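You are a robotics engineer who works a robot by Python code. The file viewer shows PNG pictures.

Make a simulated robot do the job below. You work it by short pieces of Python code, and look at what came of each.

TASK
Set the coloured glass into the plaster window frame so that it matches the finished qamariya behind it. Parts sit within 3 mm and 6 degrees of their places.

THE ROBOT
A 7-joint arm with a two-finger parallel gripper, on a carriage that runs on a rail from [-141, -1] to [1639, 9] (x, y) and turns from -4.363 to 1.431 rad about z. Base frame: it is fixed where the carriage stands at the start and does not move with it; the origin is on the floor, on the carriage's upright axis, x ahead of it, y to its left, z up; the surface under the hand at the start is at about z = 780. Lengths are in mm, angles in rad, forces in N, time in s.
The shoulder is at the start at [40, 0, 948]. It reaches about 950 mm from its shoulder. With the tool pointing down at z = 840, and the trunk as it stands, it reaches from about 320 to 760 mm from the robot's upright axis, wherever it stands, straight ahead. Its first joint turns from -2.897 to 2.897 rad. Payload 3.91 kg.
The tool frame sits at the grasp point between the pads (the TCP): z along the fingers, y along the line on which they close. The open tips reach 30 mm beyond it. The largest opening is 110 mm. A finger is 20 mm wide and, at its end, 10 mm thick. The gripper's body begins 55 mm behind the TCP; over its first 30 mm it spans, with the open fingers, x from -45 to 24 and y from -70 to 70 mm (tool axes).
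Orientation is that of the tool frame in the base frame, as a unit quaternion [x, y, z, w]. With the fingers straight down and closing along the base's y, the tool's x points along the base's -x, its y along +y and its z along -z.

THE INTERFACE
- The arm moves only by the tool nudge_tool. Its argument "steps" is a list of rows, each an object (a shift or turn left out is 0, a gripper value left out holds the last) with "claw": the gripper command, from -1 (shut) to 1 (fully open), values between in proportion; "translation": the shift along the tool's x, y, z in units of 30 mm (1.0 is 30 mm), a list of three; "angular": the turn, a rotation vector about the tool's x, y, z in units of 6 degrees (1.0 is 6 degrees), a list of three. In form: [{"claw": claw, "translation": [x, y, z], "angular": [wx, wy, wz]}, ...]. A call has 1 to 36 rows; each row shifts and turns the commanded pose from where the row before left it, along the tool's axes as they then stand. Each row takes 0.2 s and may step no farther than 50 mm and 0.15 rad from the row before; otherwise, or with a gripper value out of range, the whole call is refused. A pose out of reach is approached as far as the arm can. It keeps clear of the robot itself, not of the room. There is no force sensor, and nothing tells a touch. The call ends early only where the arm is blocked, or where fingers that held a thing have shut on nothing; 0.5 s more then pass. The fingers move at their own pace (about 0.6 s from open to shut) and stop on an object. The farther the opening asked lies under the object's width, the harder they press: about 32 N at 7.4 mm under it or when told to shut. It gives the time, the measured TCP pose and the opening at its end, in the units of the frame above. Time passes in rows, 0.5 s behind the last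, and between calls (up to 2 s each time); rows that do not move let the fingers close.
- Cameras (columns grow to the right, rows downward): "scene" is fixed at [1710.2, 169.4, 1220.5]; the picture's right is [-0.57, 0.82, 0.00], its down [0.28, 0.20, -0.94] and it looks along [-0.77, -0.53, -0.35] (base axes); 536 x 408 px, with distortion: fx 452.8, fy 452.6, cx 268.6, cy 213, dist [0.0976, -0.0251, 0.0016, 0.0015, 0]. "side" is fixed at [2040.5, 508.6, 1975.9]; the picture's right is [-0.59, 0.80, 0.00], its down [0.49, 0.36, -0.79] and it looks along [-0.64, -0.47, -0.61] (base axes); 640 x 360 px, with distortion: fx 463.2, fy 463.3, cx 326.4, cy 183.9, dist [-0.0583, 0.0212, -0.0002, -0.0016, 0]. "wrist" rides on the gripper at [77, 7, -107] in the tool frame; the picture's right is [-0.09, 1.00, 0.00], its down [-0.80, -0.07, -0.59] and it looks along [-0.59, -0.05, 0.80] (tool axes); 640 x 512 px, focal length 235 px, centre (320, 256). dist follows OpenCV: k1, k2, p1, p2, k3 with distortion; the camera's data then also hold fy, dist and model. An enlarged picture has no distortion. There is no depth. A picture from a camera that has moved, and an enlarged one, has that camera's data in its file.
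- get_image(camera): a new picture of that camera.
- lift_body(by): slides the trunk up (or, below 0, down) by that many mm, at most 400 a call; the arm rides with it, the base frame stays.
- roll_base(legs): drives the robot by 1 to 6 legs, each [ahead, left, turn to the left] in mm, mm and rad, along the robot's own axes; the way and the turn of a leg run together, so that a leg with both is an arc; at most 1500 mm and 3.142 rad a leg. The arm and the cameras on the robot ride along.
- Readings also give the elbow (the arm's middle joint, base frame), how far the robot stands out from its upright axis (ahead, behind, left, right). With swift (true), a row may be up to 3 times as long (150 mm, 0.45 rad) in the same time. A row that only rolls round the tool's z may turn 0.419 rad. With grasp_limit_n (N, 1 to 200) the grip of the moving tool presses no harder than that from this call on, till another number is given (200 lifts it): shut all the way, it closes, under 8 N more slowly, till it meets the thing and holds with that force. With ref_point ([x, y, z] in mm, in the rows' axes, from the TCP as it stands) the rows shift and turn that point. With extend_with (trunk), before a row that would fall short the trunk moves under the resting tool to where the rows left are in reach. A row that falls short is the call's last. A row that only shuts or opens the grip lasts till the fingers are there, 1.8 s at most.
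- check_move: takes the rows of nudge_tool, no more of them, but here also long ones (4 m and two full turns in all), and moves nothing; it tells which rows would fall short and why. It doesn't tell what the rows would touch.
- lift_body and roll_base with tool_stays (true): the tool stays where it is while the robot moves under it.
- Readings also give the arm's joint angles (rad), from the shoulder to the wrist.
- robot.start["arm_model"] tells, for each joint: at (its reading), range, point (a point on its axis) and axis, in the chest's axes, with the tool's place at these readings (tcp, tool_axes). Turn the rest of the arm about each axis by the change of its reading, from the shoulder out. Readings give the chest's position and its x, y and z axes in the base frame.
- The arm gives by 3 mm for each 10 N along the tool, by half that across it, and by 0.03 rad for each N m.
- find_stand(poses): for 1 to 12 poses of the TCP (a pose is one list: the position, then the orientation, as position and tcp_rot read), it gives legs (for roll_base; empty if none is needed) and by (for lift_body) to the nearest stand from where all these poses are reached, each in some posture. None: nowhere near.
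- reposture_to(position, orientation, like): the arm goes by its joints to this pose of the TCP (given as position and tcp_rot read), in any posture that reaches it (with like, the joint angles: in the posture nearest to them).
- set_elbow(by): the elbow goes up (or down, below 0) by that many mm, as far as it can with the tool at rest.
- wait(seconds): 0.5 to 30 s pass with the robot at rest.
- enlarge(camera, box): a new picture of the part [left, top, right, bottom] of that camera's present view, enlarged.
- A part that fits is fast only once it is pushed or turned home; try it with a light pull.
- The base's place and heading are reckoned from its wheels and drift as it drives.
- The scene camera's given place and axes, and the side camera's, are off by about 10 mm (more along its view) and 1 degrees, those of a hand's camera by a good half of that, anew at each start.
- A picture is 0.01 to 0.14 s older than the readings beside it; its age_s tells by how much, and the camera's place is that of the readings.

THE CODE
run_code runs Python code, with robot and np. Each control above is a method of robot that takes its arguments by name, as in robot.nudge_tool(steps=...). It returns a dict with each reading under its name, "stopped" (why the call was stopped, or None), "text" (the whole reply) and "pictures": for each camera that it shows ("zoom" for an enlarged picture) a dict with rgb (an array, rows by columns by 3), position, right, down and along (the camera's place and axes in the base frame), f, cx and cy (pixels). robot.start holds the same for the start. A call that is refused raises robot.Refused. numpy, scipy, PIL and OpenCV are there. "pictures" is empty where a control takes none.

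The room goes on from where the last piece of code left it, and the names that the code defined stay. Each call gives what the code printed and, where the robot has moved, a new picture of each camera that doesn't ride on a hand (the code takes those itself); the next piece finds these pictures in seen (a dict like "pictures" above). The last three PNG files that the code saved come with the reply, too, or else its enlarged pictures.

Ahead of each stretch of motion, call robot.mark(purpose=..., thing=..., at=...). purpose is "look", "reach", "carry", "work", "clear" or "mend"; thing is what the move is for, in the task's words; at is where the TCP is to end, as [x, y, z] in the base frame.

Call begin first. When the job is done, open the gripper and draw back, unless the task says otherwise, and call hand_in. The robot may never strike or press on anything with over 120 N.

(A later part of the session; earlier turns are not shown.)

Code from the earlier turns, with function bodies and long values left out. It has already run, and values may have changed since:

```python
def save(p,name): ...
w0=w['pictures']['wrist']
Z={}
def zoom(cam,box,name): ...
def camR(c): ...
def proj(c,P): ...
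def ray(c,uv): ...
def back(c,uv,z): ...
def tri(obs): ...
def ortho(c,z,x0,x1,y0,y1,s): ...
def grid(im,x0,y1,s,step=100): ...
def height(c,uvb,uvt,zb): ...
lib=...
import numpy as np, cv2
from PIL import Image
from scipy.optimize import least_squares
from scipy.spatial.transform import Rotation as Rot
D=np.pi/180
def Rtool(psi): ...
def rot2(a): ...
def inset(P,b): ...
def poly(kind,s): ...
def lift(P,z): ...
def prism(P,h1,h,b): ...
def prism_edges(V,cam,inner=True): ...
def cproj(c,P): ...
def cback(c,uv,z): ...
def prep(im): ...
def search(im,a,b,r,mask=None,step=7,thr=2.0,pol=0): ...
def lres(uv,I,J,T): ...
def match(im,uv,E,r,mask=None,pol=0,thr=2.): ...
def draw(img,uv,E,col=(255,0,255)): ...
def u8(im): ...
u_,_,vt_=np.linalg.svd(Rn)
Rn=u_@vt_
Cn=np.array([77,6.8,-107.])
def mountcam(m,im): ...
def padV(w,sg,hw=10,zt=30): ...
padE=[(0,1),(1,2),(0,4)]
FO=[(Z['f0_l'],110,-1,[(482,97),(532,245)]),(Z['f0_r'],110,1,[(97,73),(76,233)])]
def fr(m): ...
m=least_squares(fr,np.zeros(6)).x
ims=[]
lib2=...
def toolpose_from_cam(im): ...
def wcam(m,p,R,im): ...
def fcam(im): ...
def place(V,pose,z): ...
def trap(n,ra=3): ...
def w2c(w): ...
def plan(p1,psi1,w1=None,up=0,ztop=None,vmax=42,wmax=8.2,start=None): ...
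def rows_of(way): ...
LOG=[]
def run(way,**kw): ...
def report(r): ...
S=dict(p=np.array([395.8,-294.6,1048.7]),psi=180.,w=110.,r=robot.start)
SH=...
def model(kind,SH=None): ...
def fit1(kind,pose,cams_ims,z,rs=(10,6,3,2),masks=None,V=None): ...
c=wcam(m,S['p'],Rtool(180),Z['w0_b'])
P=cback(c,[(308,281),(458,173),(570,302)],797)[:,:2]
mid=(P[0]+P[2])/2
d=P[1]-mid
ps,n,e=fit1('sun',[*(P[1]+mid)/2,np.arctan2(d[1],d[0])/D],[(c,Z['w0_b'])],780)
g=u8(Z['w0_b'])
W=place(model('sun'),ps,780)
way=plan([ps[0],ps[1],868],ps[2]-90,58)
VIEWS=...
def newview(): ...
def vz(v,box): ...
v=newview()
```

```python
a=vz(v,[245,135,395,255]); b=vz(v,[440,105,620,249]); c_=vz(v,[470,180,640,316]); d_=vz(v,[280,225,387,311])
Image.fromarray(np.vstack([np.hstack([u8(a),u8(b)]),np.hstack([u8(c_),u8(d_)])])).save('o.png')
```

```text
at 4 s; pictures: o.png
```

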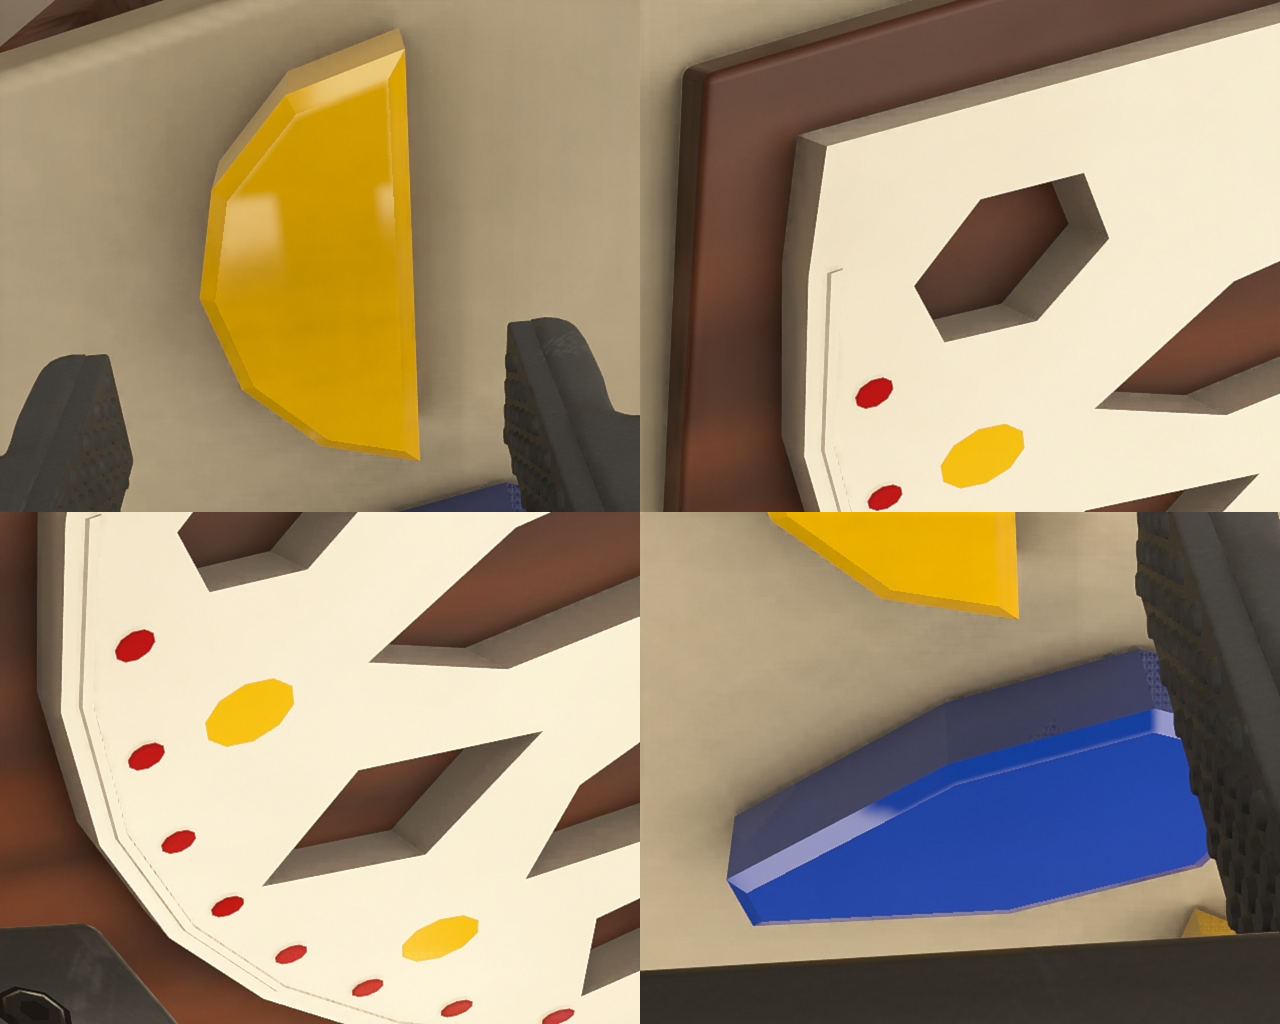

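```python
PT={}
for i,(u0,u1) in enumerate(zip([(570,302),(566,244),(523,195),(458,173),(388,184),(330,222),(308,281)],[(405,48),(288,96),(213,190),(200,300),(243,390),(322,445),(420,461)])): PT['sun%d'%i]=[(0,Z['w0_b'],u0),(1,a,u1)]
for i,(u0,u1) in enumerate(zip([(143,107),(101,112),(218,238),(241,335),(99,257),(127,348)],[(87,368),(114,414),(308,252),(514,198),(372,401),(562,353)])): PT['blu%d'%i]=[(0,Z['w0_b'],u0),(1,d_,u1)]
for i,(u0,u1) in enumerate(zip([(149,82),(222,208)],[(95,303),(305,191)])): PT['bot%d'%i]=[(0,Z['w0_b'],u0),(1,d_,u1)]
for i,(u0,u1) in enumerate(zip([(552,314),(486,351),(517,361),(456,366)],[(187,146),(275,286),(341,199),(305,342)])): PT['fra%d'%i]=[(0,Z['w0_c'],u0),(1,b,u1)]
for i,(u0,u1) in enumerate(zip([(434,348),(373,363),(318,385)],[(135,134),(146,244),(178,330)])): PT['dot%d'%i]=[(0,Z['w0_c'],u0),(1,c_,u1)]
FO+= [(a,57.9,-1,[(108,354),(133,462)]),(a,57.9,1,[(509,323),(503,433)])]
def pose_obs(v):
    p1,R1=toolpose_from_cam(v['full']); p2=np.array(v['r']['position']); R2=Rot.from_quat(v['r']['tcp_rot']).as_matrix(); R0=Rtool(v['psi'])
    return np.r_[p1-v['p'],Rot.from_matrix(R1@R0.T).as_rotvec()/D],np.r_[p2-v['p'],Rot.from_matrix(R2@R0.T).as_rotvec()/D]
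def vpose(v,d): return v['p']+d[:3],Rot.from_rotvec(d[3:]*D).as_matrix()@Rtool(v['psi'])
for v_ in VIEWS:
    o=pose_obs(v_); v_['d0']=(o[0]+o[1])/3; print(o)
keys=list(PT)
def bres(x):
    m=x[:6]; ds=x[6:18].reshape(2,6); P=x[18:].reshape(-1,3); R=[m[:3]/4,m[3:]/.5]
    for im,w,sg,pts in FO: R.append((cproj(mountcam(m,im),padV(w,sg,9.6)[:2])-pts).ravel()/2)
    for v_,d in zip(VIEWS,ds): R.append((d-v_['d0'])/[.6,.6,.6,.1,.1,.1])
    for k,p in zip(keys,P):
        for vi,im,uv in PT[k]: R.append((cproj(wcam(m,*vpose(VIEWS[vi],ds[vi]),im),p)-uv)/1.)
    for pre in(('sun','blu'),('fra',)):
        z=np.array([p[2] for k,p in zip(keys,P) if k[:3] in pre]); R.append((z-z.mean())/.1)
    return np.concatenate(R)
x0=np.r_[m,np.zeros(12),np.concatenate([back(PT[k][0][1],PT[k][0][2],800) for k in keys])]
so=least_squares(bres,x0); x=so.x; sd=np.sqrt(np.diag(np.linalg.inv(so.jac.T@so.jac)))
print(x[:6],sd[:6],x[6:18],so.cost,len(so.fun)-len(x))
for k,p,s in zip(keys,x[18:].reshape(-1,3),sd[18:].reshape(-1,3)): print(k,p,s)
```

```text
(array([-0.2,  1.3,  0.5,  0. , -0. ,  0. ]), array([-0.4 , -1.  , -0.5 , -0.11,  0.  ,  0.11]))
(array([ 1.67,  1.14, -1.68, -0.15,  0.08,  0.09]), array([-0.04,  0.75,  0.6 , -0.22,  0.26,  0.07]))
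[-1.77  0.68  3.7  -0.13  0.09 -0.08] [0.34 0.44 0.29 0.13 0.12 0.12] [-0.15 -0.08 -0.02 -0.02  0.   -0.02  0.49  0.81 -0.34 -0.11  0.13  0.1 ] 20.54801549671973 55
sun0 [ 553.95 -239.12  796.11] [0.61 0.57 1.03]
sun1 [ 533.67 -240.96  796.13] [0.58 0.56 1.03]
sun2 [ 516.54 -252.62  796.09] [0.56 0.56 1.03]
sun3 [ 507.53 -271.31  796.13] [0.55 0.58 1.03]
sun4 [ 509.31 -291.52  796.14] [0.55 0.61 1.03]
sun5 [ 520.7  -308.57  796.07] [0.56 0.65 1.03]
sun6 [ 539.54 -317.44  796.14] [0.59 0.67 1.03]
blu0 [ 479.83 -356.59  796.13] [0.56 0.72 1.02]
blu1 [ 480.61 -368.47  796.11] [0.57 0.75 1.02]
blu2 [ 522.61 -341.83  796.12] [0.57 0.7  1.03]
blu3 [ 556.39 -339.77  796.16] [0.61 0.71 1.03]
blu4 [ 525.46 -377.59  796.14] [0.6  0.78 1.03]
blu5 [ 558.97 -375.17  796.09] [0.64 0.79 1.03]
bot0 [ 479.84 -356.67  779.31] [0.57 0.73 1.11]
bot1 [ 522.56 -342.22  778.99] [0.58 0.74 1.16]
fra0 [ 652.1  -265.29  801.  ] [0.99 0.78 1.41]
fra1 [ 673.7  -298.95  801.01] [1.08 0.9  1.41]
fra2 [ 682.42 -283.58  801.  ] [1.13 0.86 1.41]
fra3 [ 682.61 -314.23  801.01] [1.12 0.96 1.41]
dot0 [ 670.66 -323.98  800.22] [1.13 1.03 1.51]
dot1 [ 678.14 -355.09  800.48] [1.14 1.12 1.48]
dot2 [ 690.19 -384.54  801.24] [1.19 1.24 1.49]
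at 4 s; pictures: none, as the robot has not moved
```

```python
m=x[:6].copy(); VIEWS[0]['d']=x[6:12]; VIEWS[1]['d']=x[12:18]; ZT=779.1
SH['sun']=np.array([39.9,39.9])
way=plan([526.7,-275.5,819.7],79.5,vmax=16)
way+= [(way[-1][0],way[-1][1],0.)]
run(way,grasp_limit_n=20)
v=newview(); a=vz(v,[225,150,415,302]); b=vz(v,[470,110,640,246]); c_=vz(v,[480,200,640,328])
Image.fromarray(np.vstack([np.hstack([u8(a),u8(b)]),np.hstack([u8(c_),u8(v['full'])])])).save('o.png')
def lookat(cam,P,wd=90,name='look'):
    c=robot.start['pictures'][cam]; q=camR(c)@(np.array(P)-c['position'])
    uv=cv2.projectPoints(q[None],np.zeros(3),np.zeros(3),np.array([[c['f'],0,c['cx']],[0,c['fy'],c['cy']],[0,0,1]]),c['dist'])[0].ravel()
    H,W=c['rgb'].shape[:2]; h=wd*H/W
    l=np.clip(uv[0]-wd/2,0,W-wd); t=np.clip(uv[1]-h/2,0,H-h)
    return zoom(cam,[int(l),int(t),int(l+wd),int(t+h)],name)
lookat('scene',[527,-275,815]);
```

```text
t 7.1 cmd [ 526.7 -275.5  819.7] 79.5 read-cmd [ 0.7 -0.1 -0.1] rot [-0.06  0.25 -0.05] w 0.0 q [0.358, 0.663, -0.22, 1.62, 0.171, 0.881, 1.114] None
view 2 cam-cmd [ 2.05  1.64 -0.34] [-0.15  0.19  0.01]
at 7 s; pictures: scene, side, o.png, look.png
```

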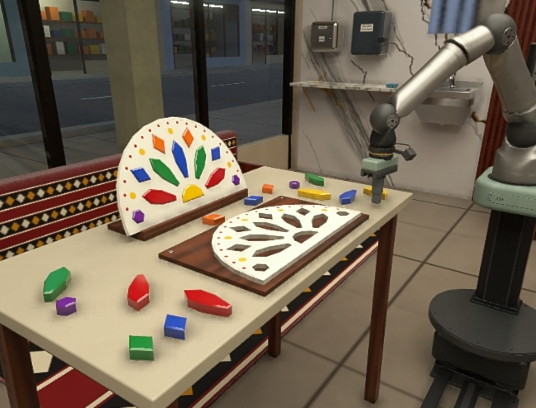

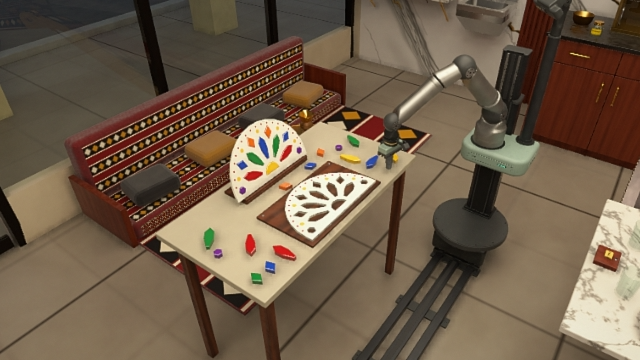

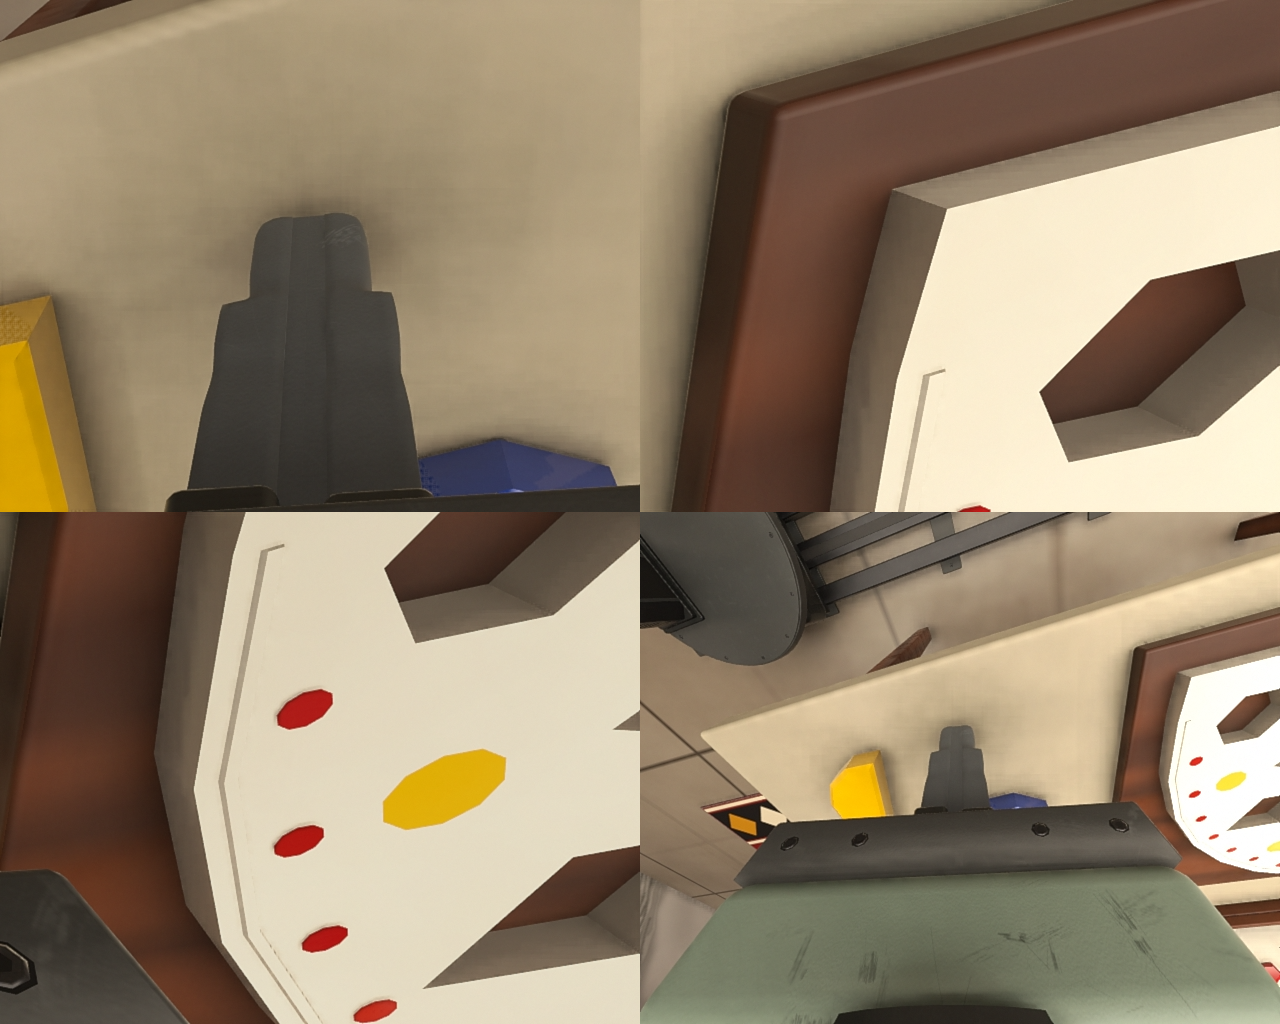

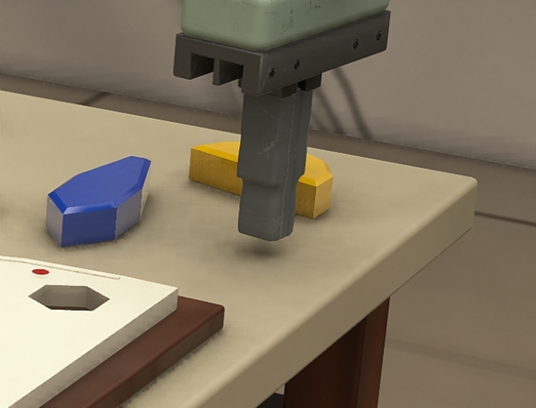

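```python
print(S['r']['text']); print([np.round(w_[0][2],1) for w_ in way])
a2,b2,c2=a,b,c_
d2=vz(v,[165,225,272,311])
PT['fra0'].append((2,b2,(307,209))); PT['fra1'].append((2,b2,(400,392))); PT['fra2'].append((2,b2,(511,280))); PT['fra3'].append((2,b2,(429,462)))
PT['dot0'].append((2,c2,(305,197))); PT['dot1'].append((2,c2,(299,329))); PT['dot2'].append((2,c2,(325,427)))
def bres(x):
    m=x[:6]; ds=x[6:24].reshape(3,6); P=x[24:].reshape(-1,3); R=[m[:3]/4,m[3:]/.5]
    for im,w,sg,pts in FO: R.append((cproj(mountcam(m,im),padV(w,sg,9.6)[:2])-pts).ravel()/2)
    for v_,d in zip(VIEWS,ds): R.append((d-v_['d0'])/[.6,.6,.6,.1,.1,.1])
    for k,p in zip(keys,P):
        for vi,im,uv in PT[k]: R.append((cproj(wcam(m,*vpose(VIEWS[vi],ds[vi]),im),p)-uv)/1.)
    for pre in(('sun','blu'),('fra',)):
        z=np.array([p[2] for k,p in zip(keys,P) if k[:3] in pre]); R.append((z-z.mean())/.1)
    return np.concatenate(R)
o=pose_obs(v); v['d0']=(o[0]+o[1])/3
so=least_squares(bres,np.r_[x[:18],np.zeros(6),x[18:]]); x3=so.x; print(x3[:6],x3[6:24].reshape(3,6),so.cost); print(x3[24:].reshape(-1,3)[:,2])
v['d']=x3[18:24]
lookat('side',[500,-275,800],107,'look2'); save(d2,'o.png')
g=cv2.resize(u8(Z['look'])[80:280,170:370],None,fx=4,fy=4,interpolation=cv2.INTER_CUBIC); Image.fromarray(np.clip(255*(g/255.)**.6,0,255).astype(np.uint8)).save('o2.png')
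```

```text
clock: 7.1
position: [527.4, -275.6, 819.6]
tcp_rot: [0.769, 0.639, -0.002, -0.001]
gripper_width: 0.0
joint angles: [0.358, 0.663, -0.22, 1.62, 0.171, 0.881, 1.114]
elbow: [285.6, -100.7, 1224.2]
joints allow a turn about the tool's z of: [2.443, -4.887]
trunk travel left (down, up): [-393.0, 197.0]
robot x, y, heading: [0.2, 1.6, -0.003]
stands out: [1849.0, 352.0, 227.0, 333.0]
chest position: [0.5, -1.0, 948.2]
chest axes: [[1.0, 0.0, 0.0], [0.0, 1.0, 0.0], [0.0, 0.0, 1.0]]
[np.float64(865.0), np.float64(856.9), np.float64(843.8), np.float64(830.8), np.float64(822.7), np.float64(819.7), np.float64(819.7)]
[-1.81  0.75  3.68 -0.11  0.11 -0.07] [[-0.14 -0.15 -0.04 -0.03  0.   -0.03]
 [ 0.44  0.58 -0.37 -0.13  0.13  0.11]
 [ 0.96  0.81 -0.1  -0.06  0.14 -0.02]] 21.79898367352156
[796.05 796.06 796.03 796.07 796.08 796.01 796.07 796.07 796.05 796.05 796.1  796.08 796.03 779.26 778.93 800.67 800.69 800.68 800.68 800.34 800.66 800.89]
at 7 s; pictures: look2.png, o.png, o2.png
```

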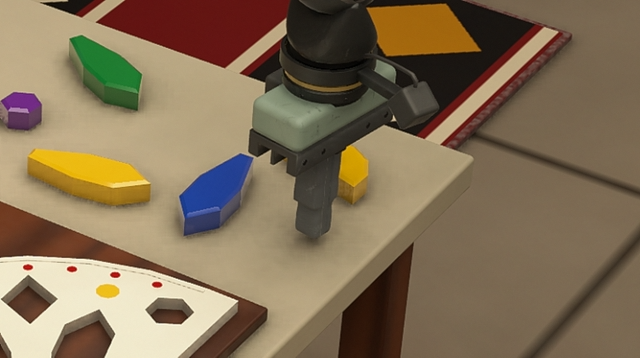

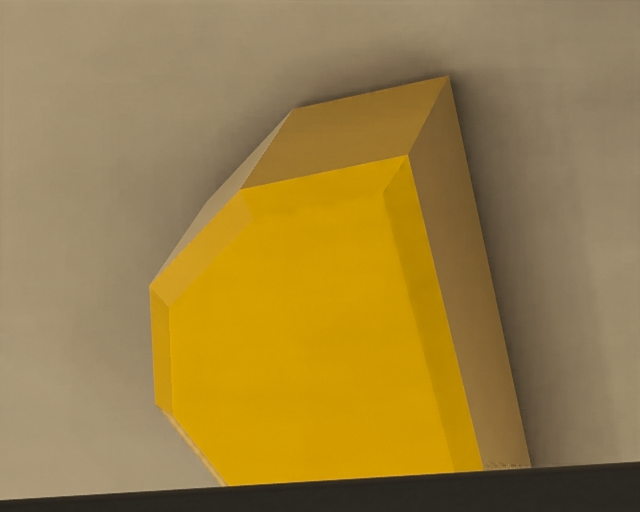

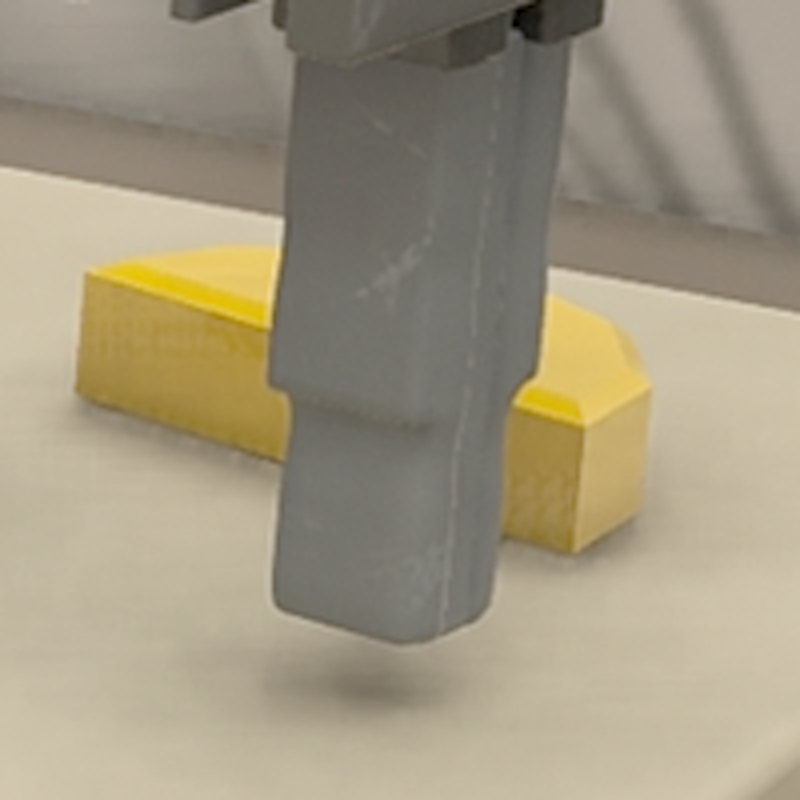

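```python
m=x3[:6].copy(); ZT=779.0
c=wcam(m,*vpose(v,v['d']),d2)
P=cback(c,[(408,154),(241,189),(149,286),(155,403)],ZT+17)[:,:2]; print(P)
def rigid2(A,B):
    a=A-A.mean(0);b=B-B.mean(0); th=np.arctan2((a[:,0]*b[:,1]-a[:,1]*b[:,0]).sum(),(a*b).sum())/D
    return np.r_[B.mean(0)-rot2(th)@A.mean(0),th]
p0=rigid2(poly('sun',SH['sun'])[:4],P); print(p0)
ps,n,e=fit1('sun',p0,[(c,d2)],ZT); print(ps,n,e)
g=u8(d2); W=place(model('sun'),ps,ZT); draw(g,cproj(c,W),prism_edges(W,c[0])); Image.fromarray(g).save('o.png')
```

```text
[[ 469.91 -273.06]
 [ 449.41 -272.41]
 [ 430.97 -282.25]
 [ 420.26 -299.62]]
[ 439.29 -305.48  163.15]
[ 439.19 -305.62  163.21] 107 0.32379791656094326
at 7 s; pictures: o.png
```

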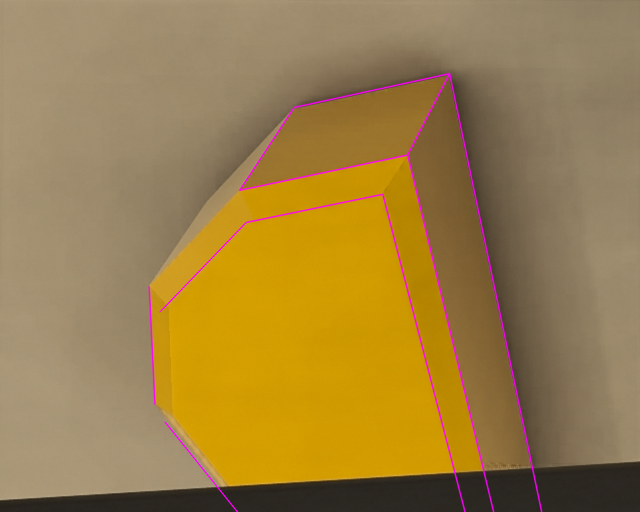

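```python
lib3=r'''
def gripmask(im,w,grow=3):
    c=mountcam(m,im); H,W=im['rgb'].shape[:2]; mk=np.zeros((H,W),np.uint8)
    def box(xs,ys,zs):
        P=np.array([[x,y,z] for x in xs for y in ys for z in zs],float)
        cv2.fillConvexPoly(mk,cv2.convexHull(np.round(cproj(c,P)).astype(np.int32)),1)
    for sg in(-1,1):
        box((-10,10),(sg*w/2,sg*(w/2+10)),(30,-55)); box((-10.5,10.5),(sg*w/2,sg*(w/2+14)),(8,-55)); box((-13,13),(sg*(w/2),sg*(w/2+18)),(-42,-60))
    box((-20,18.5),(-65,65),(-54,-90))
    return cv2.dilate(mk,np.ones((2*grow+1,2*grow+1),np.uint8))
def autobox(v,P,margin=6,minw=107):
    c=wcam(m,*vpose(v,v.get('d',np.zeros(6))),v['full']); uv=cproj(c,P)
    lo=np.maximum(uv.min(0)-margin,0); hi=np.minimum(uv.max(0)+margin,[640,512]); w=min(640,max(minw,hi[0]-lo[0],(hi[1]-lo[1])*1.25)); ce=(lo+hi)/2
    l=np.clip(ce[0]-w/2,0,640-w); t=np.clip(ce[1]-w*.4,0,512-w*.8)
    return [l,t,l+w,t+w*.8]
def tile(L,name='o.png',nc=2):
    L=list(L)
    while len(L)%nc and len(L)>nc: L.append(np.zeros_like(L[0]))
    Image.fromarray(np.vstack([np.hstack(L[i:i+nc]) for i in range(0,len(L),nc)])).save(name)
'''
open('lib3.py','w').write(lib3); exec(lib3)
def vcam(v,im): return wcam(m,*vpose(v,v['d']),im)
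V0,V1,V2=VIEWS[:3]
def init(kind,v,im,pts,idx): return rigid2(poly(kind,SH[kind])[idx],cback(vcam(v,im),pts,ZT+17)[:,:2])
SH['petal']=np.array([61,17,40,6,17.8])
OB=[['sun',init('sun',V1,V1['ims'][0],[(405,48),(200,300),(420,461)],[0,3,6]),V1,V1['ims'][0]],
    ['sun',ps,V2,d2],
    ['sun',init('sun',V0,Z['w0_b'],[(570,302),(458,173),(308,281)],[0,3,6]),V0,Z['w0_b']],
    ['petal',init('petal',V0,Z['w0_b'],[(101,112),(99,257),(127,348),(199,402),(241,335),(218,238),(143,107)],list(range(7))),V0,Z['w0_b']],
    ['petal',init('petal',V1,V1['ims'][3],[(114,414),(372,401),(562,353),(514,198),(308,252),(87,368)],[0,1,2,4,5,6]),V1,V1['ims'][3]],
    ['petal',init('petal',V0,Z['w0_a'],[(67,118),(250,217),(385,260),(482,230),(390,139),(253,92),(63,74)],list(range(7))),V0,Z['w0_a']],
    ['hex',init('hex',V0,Z['f0_l'],[(168,145),(130,170),(152,217),(210,240),(247,215),(228,168)],list(range(6))),V0,Z['f0_l']]]
ks=['sun','petal','hex','h']
def unp(x):
    sh=dict(SH);i=0
    for k in ks: sh[k]=x[i:i+len(SH[k])]; i+=len(SH[k])
    return sh,x[i:].reshape(-1,3)
SH['h']=np.array([16.5,18.5,2.3])
x=np.r_[np.concatenate([SH[k] for k in ks]),np.concatenate([o[1] for o in OB])]
for r in(7,5,3,2,2):
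    sh,pp=unp(x); M=[]
    for o,p in zip(OB,pp):
        c=vcam(o[2],o[3]); W=place(model(o[0],sh),p,796.05-sh['h'][0]); M.append(match(o[3],cproj(c,W),prism_edges(W,c[0]),r,gripmask(o[3],o[2]['w'])))
    def f(x):
        sh,pp=unp(x); return np.concatenate([lres(cproj(vcam(o[2],o[3]),place(model(o[0],sh),p,796.05-sh['h'][0])),*mm) for o,p,mm in zip(OB,pp,M)])
    x=least_squares(f,x,loss='cauchy',f_scale=r/4).x
sh,pp=unp(x); print(sh,pp,np.median(np.abs(f(x))))
L=[]
for o,p in zip(OB,pp):
    c=vcam(o[2],o[3]); W=place(model(o[0],sh),p,796.05-sh['h'][0]); g=u8(o[3]); g[gripmask(o[3],o[2]['w'])>0,2]=120; draw(g,cproj(c,W),prism_edges(W,c[0])); L.append(g)
tile([L[0],L[1],L[4],L[6]])
```

```text
{'petal': array([60.72, 16.94, 40.96,  6.  , 17.95]), 'dia': array([29., 20.]), 'hex': array([16.96]), 'sun': array([39.85, 39.85]), 'h': array([16.49, 18.58,  2.98])} [[ 527.09 -274.72  169.51]
 [ 439.33 -305.49  163.22]
 [ 527.15 -274.85  169.5 ]
 [ 540.65 -358.79    3.74]
 [ 540.68 -358.65    3.69]
 [ 435.41 -517.97   64.25]
 [ 519.46 -550.68  176.34]] 0.109716695110464
at 7 s; pictures: o.png
```

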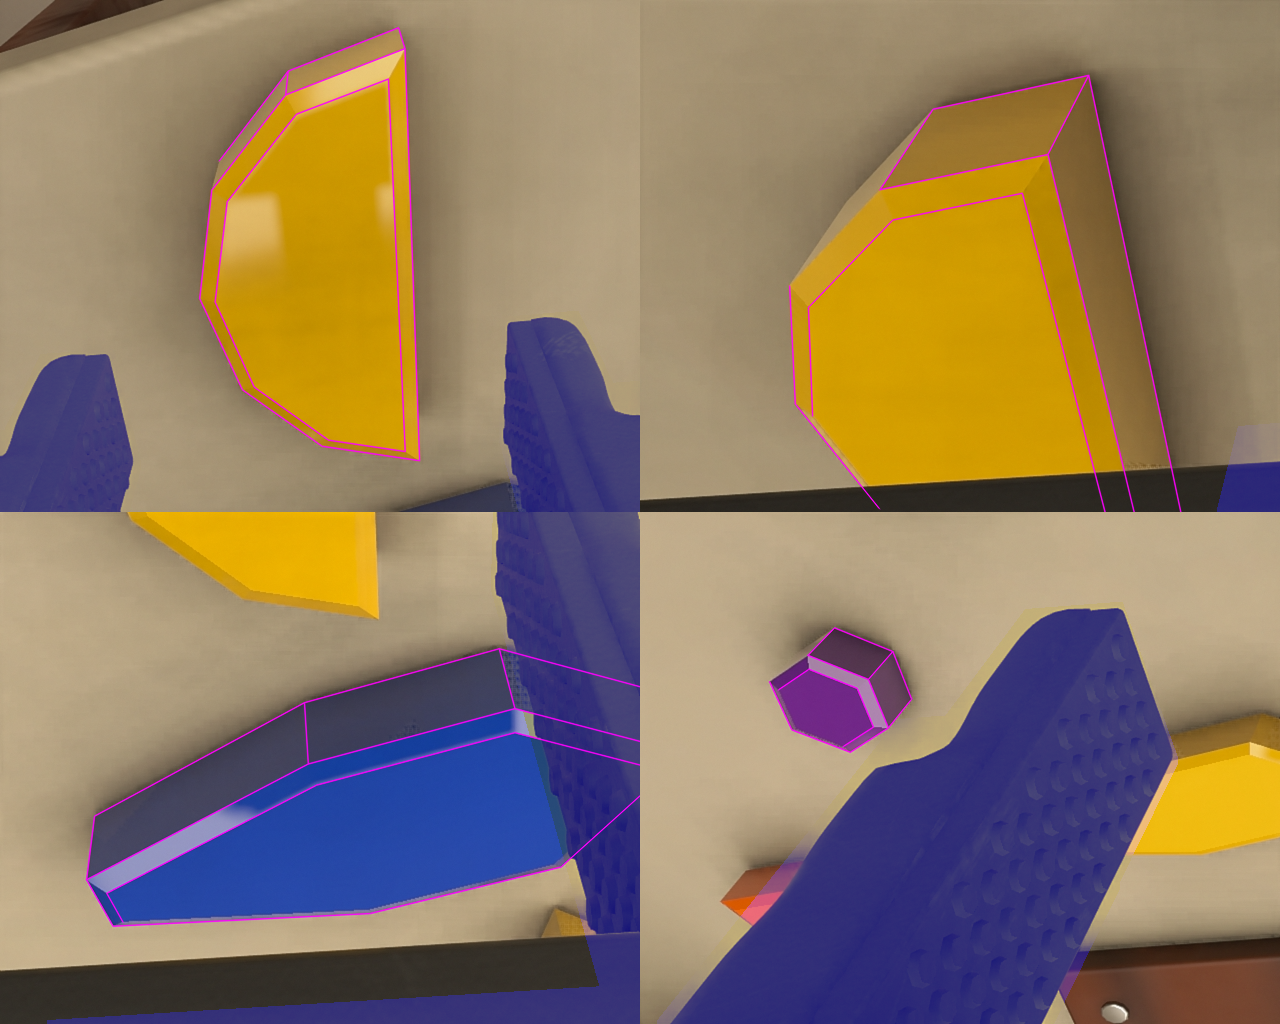

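```python
SH.update(petal=np.array([61,17,41,6,18.]),hex=np.array([17.]),sun=np.array([40.,40]),h=np.array([16.55,18.6,3.])); ZT=779.3
def gripmask(im,w,grow=3):
    c=mountcam(m,im); H,W=im['rgb'].shape[:2]; mk=np.zeros((H,W),np.uint8)
    def box(xs,ys,zs):
        P=np.array([[x,y,z] for x in xs for y in ys for z in zs],float)
        cv2.fillConvexPoly(mk,cv2.convexHull(np.round(cproj(c,P)).astype(np.int32)),1)
    for sg in(-1,1):
        box((-10,10),(sg*w/2,sg*(w/2+10)),(30,-55)); box((-10.5,10.5),(sg*w/2,sg*(w/2+14)),(8,-55)); box((-13,13),(sg*(w/2),sg*(w/2+18)),(-42,-60))
    B=np.array([(133,305),(497,289),(545,345),(640,460),(640,512),(0,512),(0,490),(92,370)],float)
    B=(B-[320,256])/235.1*im['f']+[im['cx'],im['cy']]; cv2.fillPoly(mk,[np.round(B).astype(np.int32)],1)
    return cv2.dilate(mk,np.ones((2*grow+1,2*grow+1),np.uint8))
def hold(way,n=1,w=None): return way+[(way[-1][0],way[-1][1],way[-1][2] if w is None else w)]*n
tgt=np.array([439.2-.9,-305.55-.8,814.5])
robot.mark(purpose='mend',thing='yellow half-round glass',at=[float(t) for t in tgt])
way=plan([tgt[0],tgt[1],842],73.2,54,up=16,ztop=850)
way+=plan(tgt,73.2,vmax=12,start=way[-1])
way=hold(way,2); way=hold(way,1,36.5)
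run(way)
v=newview(); v['d']=V2['d'].copy(); a=vz(v,[235,150,405,286]); tile([u8(a)]); lookat('scene',[439,-305,815]);
```

```text
t 11.0 cmd [ 438.3  -306.35  814.5 ] 73.2 read-cmd [ 0.   -1.25 -1.2 ] rot [0.18 0.14 0.22] w 39.4 q [0.471, 0.555, -0.237, 1.843, 0.18, 0.768, 1.056] None
view 3 cam-cmd [ 0.4   2.46 -0.65] [0.23 0.05 0.13]
at 11 s; pictures: scene, side, o.png, look.png
```

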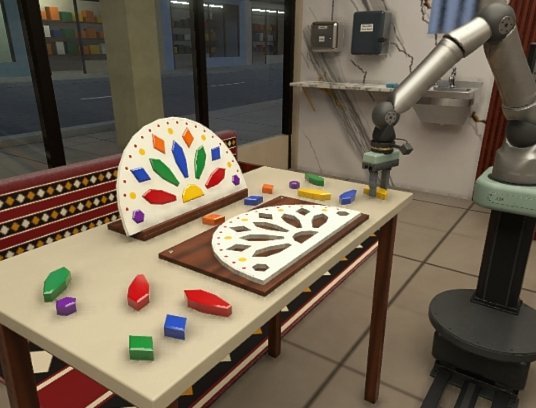

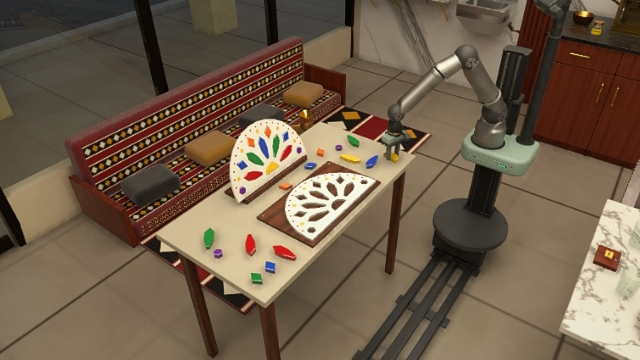

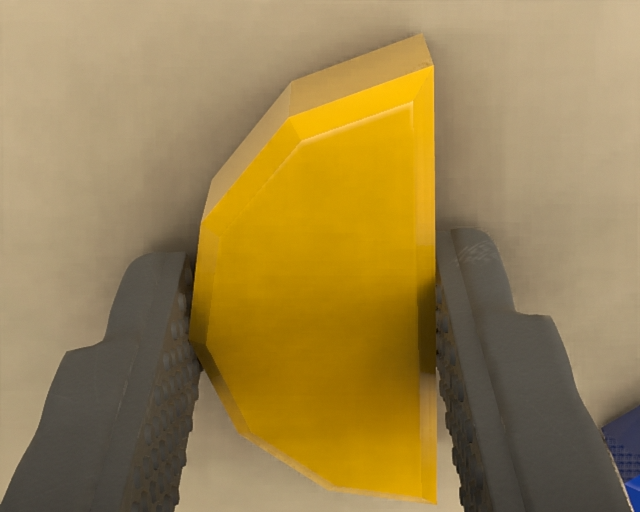

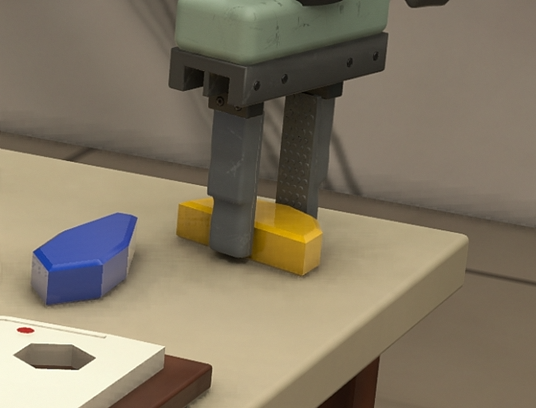

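```python
lib4=r'''
def place6(V,x): return Rot.from_euler('zyx',[x[5],x[4],x[3]],degrees=True).apply(V)+x[:3]
def hcam(im): return wcam(m,np.zeros(3),Rtool(0),im)
def inhand(kind,x0,im,w,rs=(12,8,5,3,2,2)):
    V=model(kind); c=hcam(im); x=np.array(x0,float); mk=gripmask(im,w,2)
    for r in rs:
        W=place6(V,x); mm=match(im,cproj(c,W),prism_edges(W,c[0],inner=r<6),r,mk)
        sg=np.array([3,3,.3,.2,.2,3]) if r>5 else np.array([3,3,2,2,2,3])
        f=lambda x:np.r_[lres(cproj(c,place6(V,x)),*mm),(x-x0)/sg*.5]
        x=least_squares(f,x,loss='soft_l1' if r>5 else 'cauchy',f_scale=r/4).x
    g=u8(im); W=place6(V,x); draw(g,cproj(c,W),prism_edges(W,c[0]))
    print('in hand',x,'n',len(mm[0]),'med',np.median(np.abs(f(x))).round(2)); return x,g
'''
open('lib4.py','w').write(lib4); exec(lib4)
gx,g=inhand('sun',[0,0,-35.2,0,0,90],a,39.4)
ZF=800.7
print('hex',cback(vcam(V1,V1['ims'][1]),[(275,286),(305,342),(399,320),(469,238),(444,173),(341,199),(187,146)],ZF)[:,:2])
print('dia',cback(vcam(V1,V1['ims'][2]),[(262,374),(426,342),(543,219),(358,259)],ZF)[:,:2])
print('pet',cback(vcam(V1,V1['ims'][2]),[(369,150),(508,157),(518,15),(526,367),(580,273)],ZF)[:,:2])
o=ortho(Z['df'],801,640,1140,-520,-220,2.5); Image.fromarray(grid(o,640,-220,2.5)).save('o.png')
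```

```text
in hand [ -0.15   0.17 -34.51  -0.15   0.18  89.87] n 201 med 0.16
hex [[ 673.89 -299.19]
 [ 682.76 -314.44]
 [ 700.83 -314.32]
 [ 709.22 -298.87]
 [ 700.37 -283.69]
 [ 682.6  -283.7 ]
 [ 652.23 -265.33]]
dia [[ 714.54 -406.97]
 [ 751.3  -406.01]
 [ 763.23 -371.58]
 [ 726.51 -372.8 ]]
pet [[ 719.39 -341.25]
 [ 748.86 -351.21]
 [ 737.47 -315.76]
 [ 779.14 -422.45]
 [ 778.43 -391.44]]
at 11 s; pictures: o.png
```

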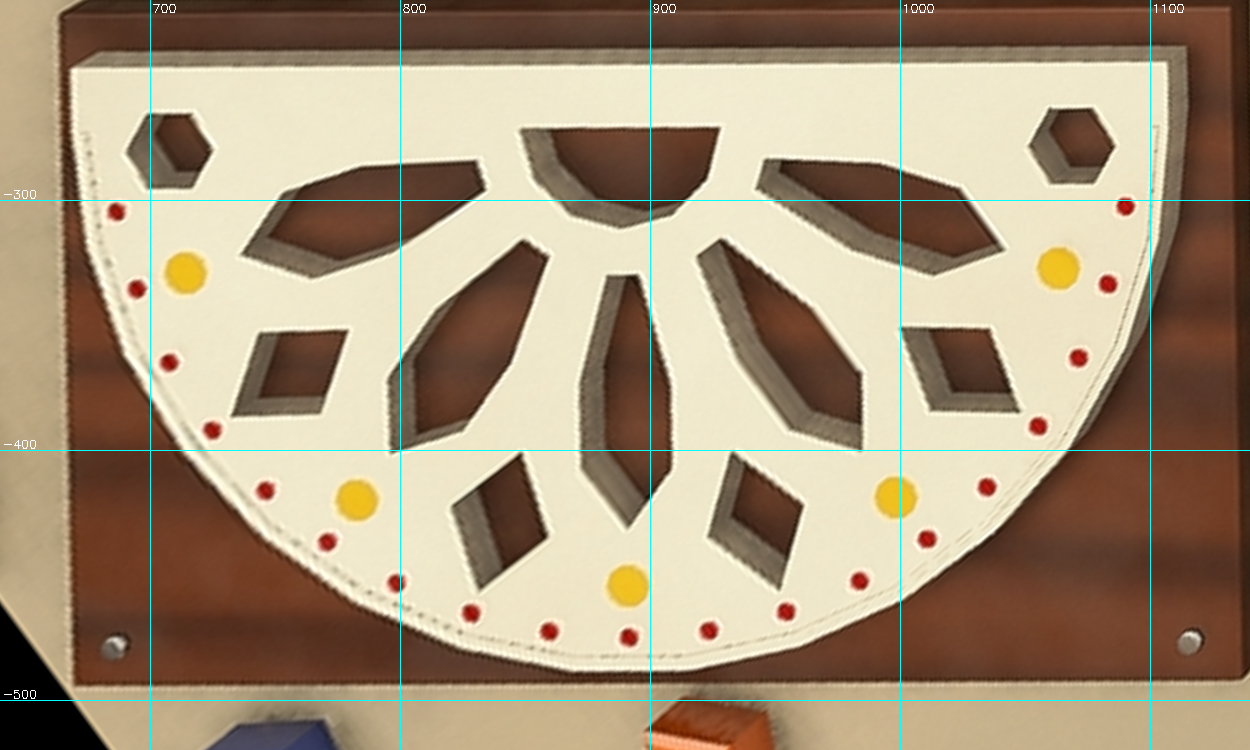

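```python
robot.mark(purpose='carry',thing='yellow half-round glass',at=[873,-310,832])
run(plan(S['p']+[0,0,55],S['psi'],vmax=22))
assert S['r']['gripper_width']>38
r=robot.roll_base(legs=[[370,0,0]]); print(r['text'])
```

```text
t 12.2 cmd [ 438.3  -306.35  869.5 ] 73.2 read-cmd [ 0.7  -0.85 -0.1 ] rot [0.18 0.14 0.22] w 39.7 q [0.45, 0.468, -0.264, 1.801, 0.152, 0.895, 1.08] None
clock: 14.7
position: [807.3, -303.4, 867.8]
tcp_rot: [0.802, 0.598, 0.0, -0.002]
gripper_width: 39.7
joint angles: [0.45, 0.466, -0.264, 1.803, 0.152, 0.895, 1.08]
elbow: [587.2, -92.6, 1272.5]
trunk travel left (down, up): [-393.0, 197.0]
robot x, y, heading: [368.3, -0.6, -0.001]
stands out: [1481.0, 720.0, 227.0, 366.0]
chest position: [367.8, 2.2, 947.3]
chest axes: [[1.0, 0.0015, -0.0002], [-0.0015, 1.0, 0.0001], [0.0002, -0.0001, 1.0]]
at 15 s; pictures: scene, side
```

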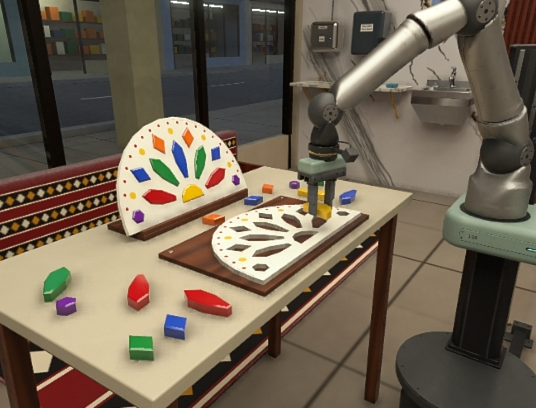

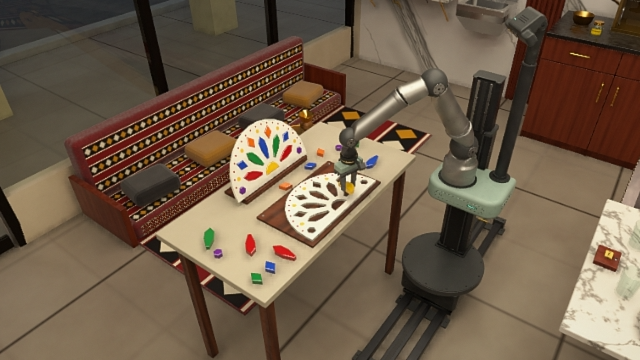

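```python
S['p']=S['p']+[368.3,2.3,0]; S['r']=r; report(r)
v=newview(); o=pose_obs(v); v['d0']=(o[0]+o[1])/3; v['d']=v['d0'].copy()
lib5=r'''
def mkholes(g):
    rp,rd,hx,hy,sy=g[:5]; H={}
    H['sun']=('sun',np.array([0,-20-sy,-90.]))
    for i,a in enumerate((198,234,270,306,342)): H['p%d'%i]=('petal',np.array([rp*np.cos(a*D),rp*np.sin(a*D),a]))
    for i,a in enumerate((216,252,288,324)): H['d%d'%i]=('dia',np.array([rd*np.cos(a*D),rd*np.sin(a*D),a]))
    H['h0']=('hex',np.array([-hx,-hy,0.])); H['h1']=('hex',np.array([hx,-hy,0.]))
    return H
def holepose(k,F=None,g=None):
    F=FR if F is None else F; g=G if g is None else g; kind,p=mkholes(g)[k]
    return kind,np.r_[F[:2]+rot2(F[3])@p[:2],p[2]+F[3]]
def framemodel(F,g):
    V=[];E=[];K=[];n=0
    for k,(kind,p) in mkholes(g).items():
        P=inset(poly(kind,SH[kind] if kind!='dia' else g[6:8]),-g[5])@rot2(p[2]).T+p[:2]
        V.append(P); E+=[(n+i,n+(i+1)%len(P)) for i in range(len(P))]; K+=[k]*len(P); n+=len(P)
    return lift(np.concatenate(V)@rot2(F[3]).T+F[:2],F[2]),E,K
def viewmask(v,im):
    mk=gripmask(im,v['w']); m2=np.zeros_like(mk)
    if v.get('held'):
        kind,gx=v['held']; cv2.fillConvexPoly(m2,cv2.convexHull(np.round(cproj(hcam(im),place6(model(kind),gx))).astype(np.int32)),1)
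    return mk|cv2.dilate(m2,np.ones((11,11),np.uint8))
'''
open('lib5.py','w').write(lib5); exec(lib5)
FR=np.array([873.3,-290.1,800.7,.3]); G=np.array([121,166,182,8,0,.6,29,20.])
g=u8(v['full']); W,E,K=framemodel(FR,G); draw(g,cproj(vcam(v,v['full']),W),E)
a=vz(v,[235,150,405,286]); gx,g2=inhand('sun',gx,a,39.7); v['held']=('sun',gx)
tile([g,g2])
```

```text
t 14.7 cmd [ 806.6  -304.05  869.5 ] 73.2 read-cmd [ 0.7   0.65 -1.7 ] rot [0.18 0.14 0.22] w 39.7 q [0.45, 0.466, -0.264, 1.803, 0.152, 0.895, 1.08] None
view 4 cam-cmd [ 0.98  0.9  -0.99] [ 0.22 -0.04  0.22]
in hand [ -0.21   0.17 -34.56  -0.17   0.14  89.93] n 200 med 0.22
at 15 s; pictures: o.png
```

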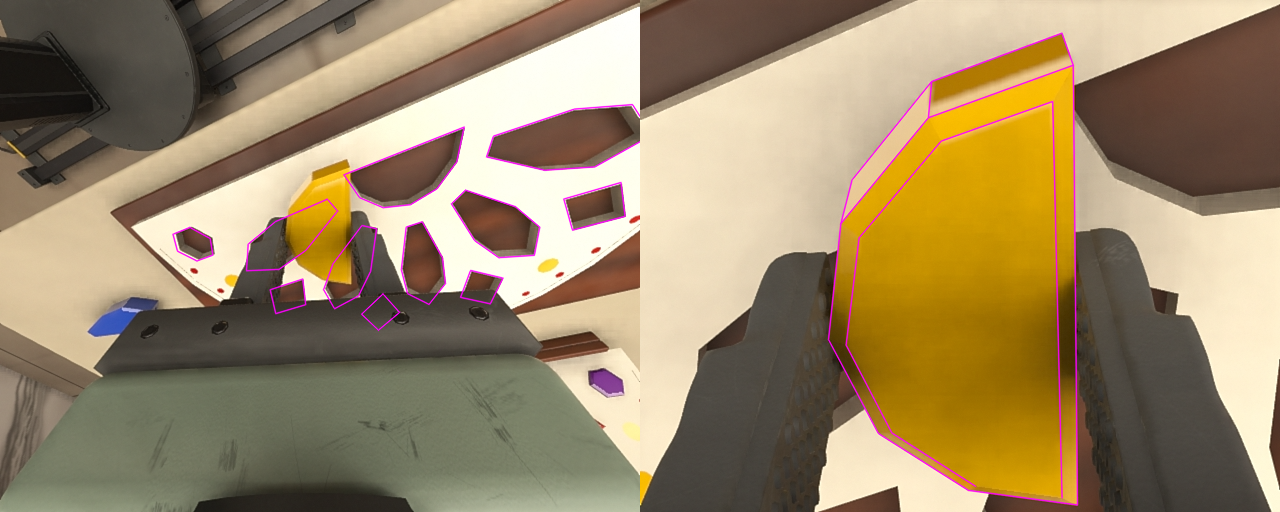

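```python
for bx in([335,105,475,217],[475,80,640,212],[390,180,550,308],[520,170,640,266],[140,200,247,286]): vz(v,bx)
lib6=r'''
def frame_matches(v,d,F,g,r,mm=None):
    W,E,K=framemodel(F,g); E=[e for e,k in zip(E,K) if k not in v.get('filled',{})]; M=[]
    for im in v['ims']:
        c=wcam(m if mm is None else mm,*vpose(v,d),im)
        if 'mk' not in im:
            mk=viewmask(v,im); m2=np.zeros_like(mk)
            for k in v.get('filled',{}):
                kind,p=holepose(k); P=place(model(kind),p,F[2]-10)
                if ((P-c[0])@c[1][2]).min()>10: cv2.fillConvexPoly(m2,cv2.convexHull(np.round(cproj(c,P)).astype(np.int32)),1)
            im['mk']=mk|cv2.dilate(m2,np.ones((21,21),np.uint8))
        ok=(W-c[0])@c[1][2]>20
        M.append(match(im,cproj(c,W),[e for e in E if ok[e[0]] and ok[e[1]]],r,im['mk'],pol=1,thr=14))
    return M
def bundle(vs,freem=True,freeg=True,rs=(14,7,3,2)):
    global m,FR,G
    x=np.r_[m,FR,G,np.concatenate([v['d'] for v in vs])]; x00=x.copy()
    for r in rs:
        MM=[frame_matches(v,x[18+6*i:24+6*i],x[6:10],x[10:18],r,x[:6]) for i,v in enumerate(vs)]
        def f(x,raw=False):
            mm=x[:6]; W=framemodel(x[6:10],x[10:18])[0]; R=[];Pn=[]
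            for i,(v,M) in enumerate(zip(vs,MM)):
                d=x[18+6*i:24+6*i]; Pn.append((d-v['d0'])/[.6,.6,.6,.08,.08,.08]); pr=vpose(v,d)
                for im,q in zip(v['ims'],M):
                    if len(q[0]): R.append(lres(cproj(wcam(mm,*pr,im),W),*q))
            e=np.concatenate(R)
            if raw: return e
            s=r/4; e=np.sign(e)*np.sqrt(np.log1p((e/s)**2))*s/.6
            Pn+=[mm[:3]/4,mm[3:]/.5,(mm-M0)/(SM0 if freem else 1e-3),(x[10:18]-x00[10:18])/(3 if freeg else 1e-3),[(x[8]-800.7)/1.5]]
            return np.concatenate([e]+Pn)
        so=least_squares(f,x); x=so.x
    m,FR,G=x[:6].copy(),x[6:10].copy(),x[10:18].copy()
    for i,v in enumerate(vs): v['d']=x[18+6*i:24+6*i].copy()
    e=f(x,True); sd=np.sqrt(np.diag(np.linalg.inv(so.jac.T@so.jac)))
    print('m',m,sd[:6],'\nFR',FR,sd[6:10],'\nG',G,'n',len(e),'med',np.median(np.abs(e)).round(2))
    for v in vs: print(v['d'],v['d']-v['d0'])
def show_frame(v,idx=None):
    W,E,K=framemodel(FR,G); L=[]
    for im in v['ims'] if idx is None else [v['ims'][i] for i in idx]:
        g=u8(im); draw(g,cproj(vcam(v,im),W),E); L.append(g)
    return L
'''
open('lib6.py','w').write(lib6); exec(lib6)
M0=m.copy(); SM0=np.array([.35,.45,.3,.13,.13,.13])
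bundle([V1,V2,v]); tile(show_frame(v,[1,2,3,5]))
```

```text
m [-1.78  0.75  3.6  -0.    0.12 -0.08] [0.35 0.45 0.29 0.05 0.05 0.1 ] 
FR [ 874.63 -291.14  799.32    0.27] [0.6  0.65 0.47 0.1 ] 
G [121.01 168.02 182.84   7.94  -0.01   0.73  29.02  19.99] n 1120 med 0.06
[ 0.47  0.49 -0.52 -0.11  0.17  0.04] [-0.07 -0.13 -0.16  0.02  0.05 -0.02]
[ 0.77  0.74 -0.5  -0.08  0.14 -0.05] [-0.15  0.22 -0.35 -0.01 -0.01 -0.04]
[ 0.79  0.42 -0.16  0.15  0.02  0.21] [ 0.23 -0.09  0.74  0.01 -0.01  0.06]
at 15 s; pictures: o.png
```

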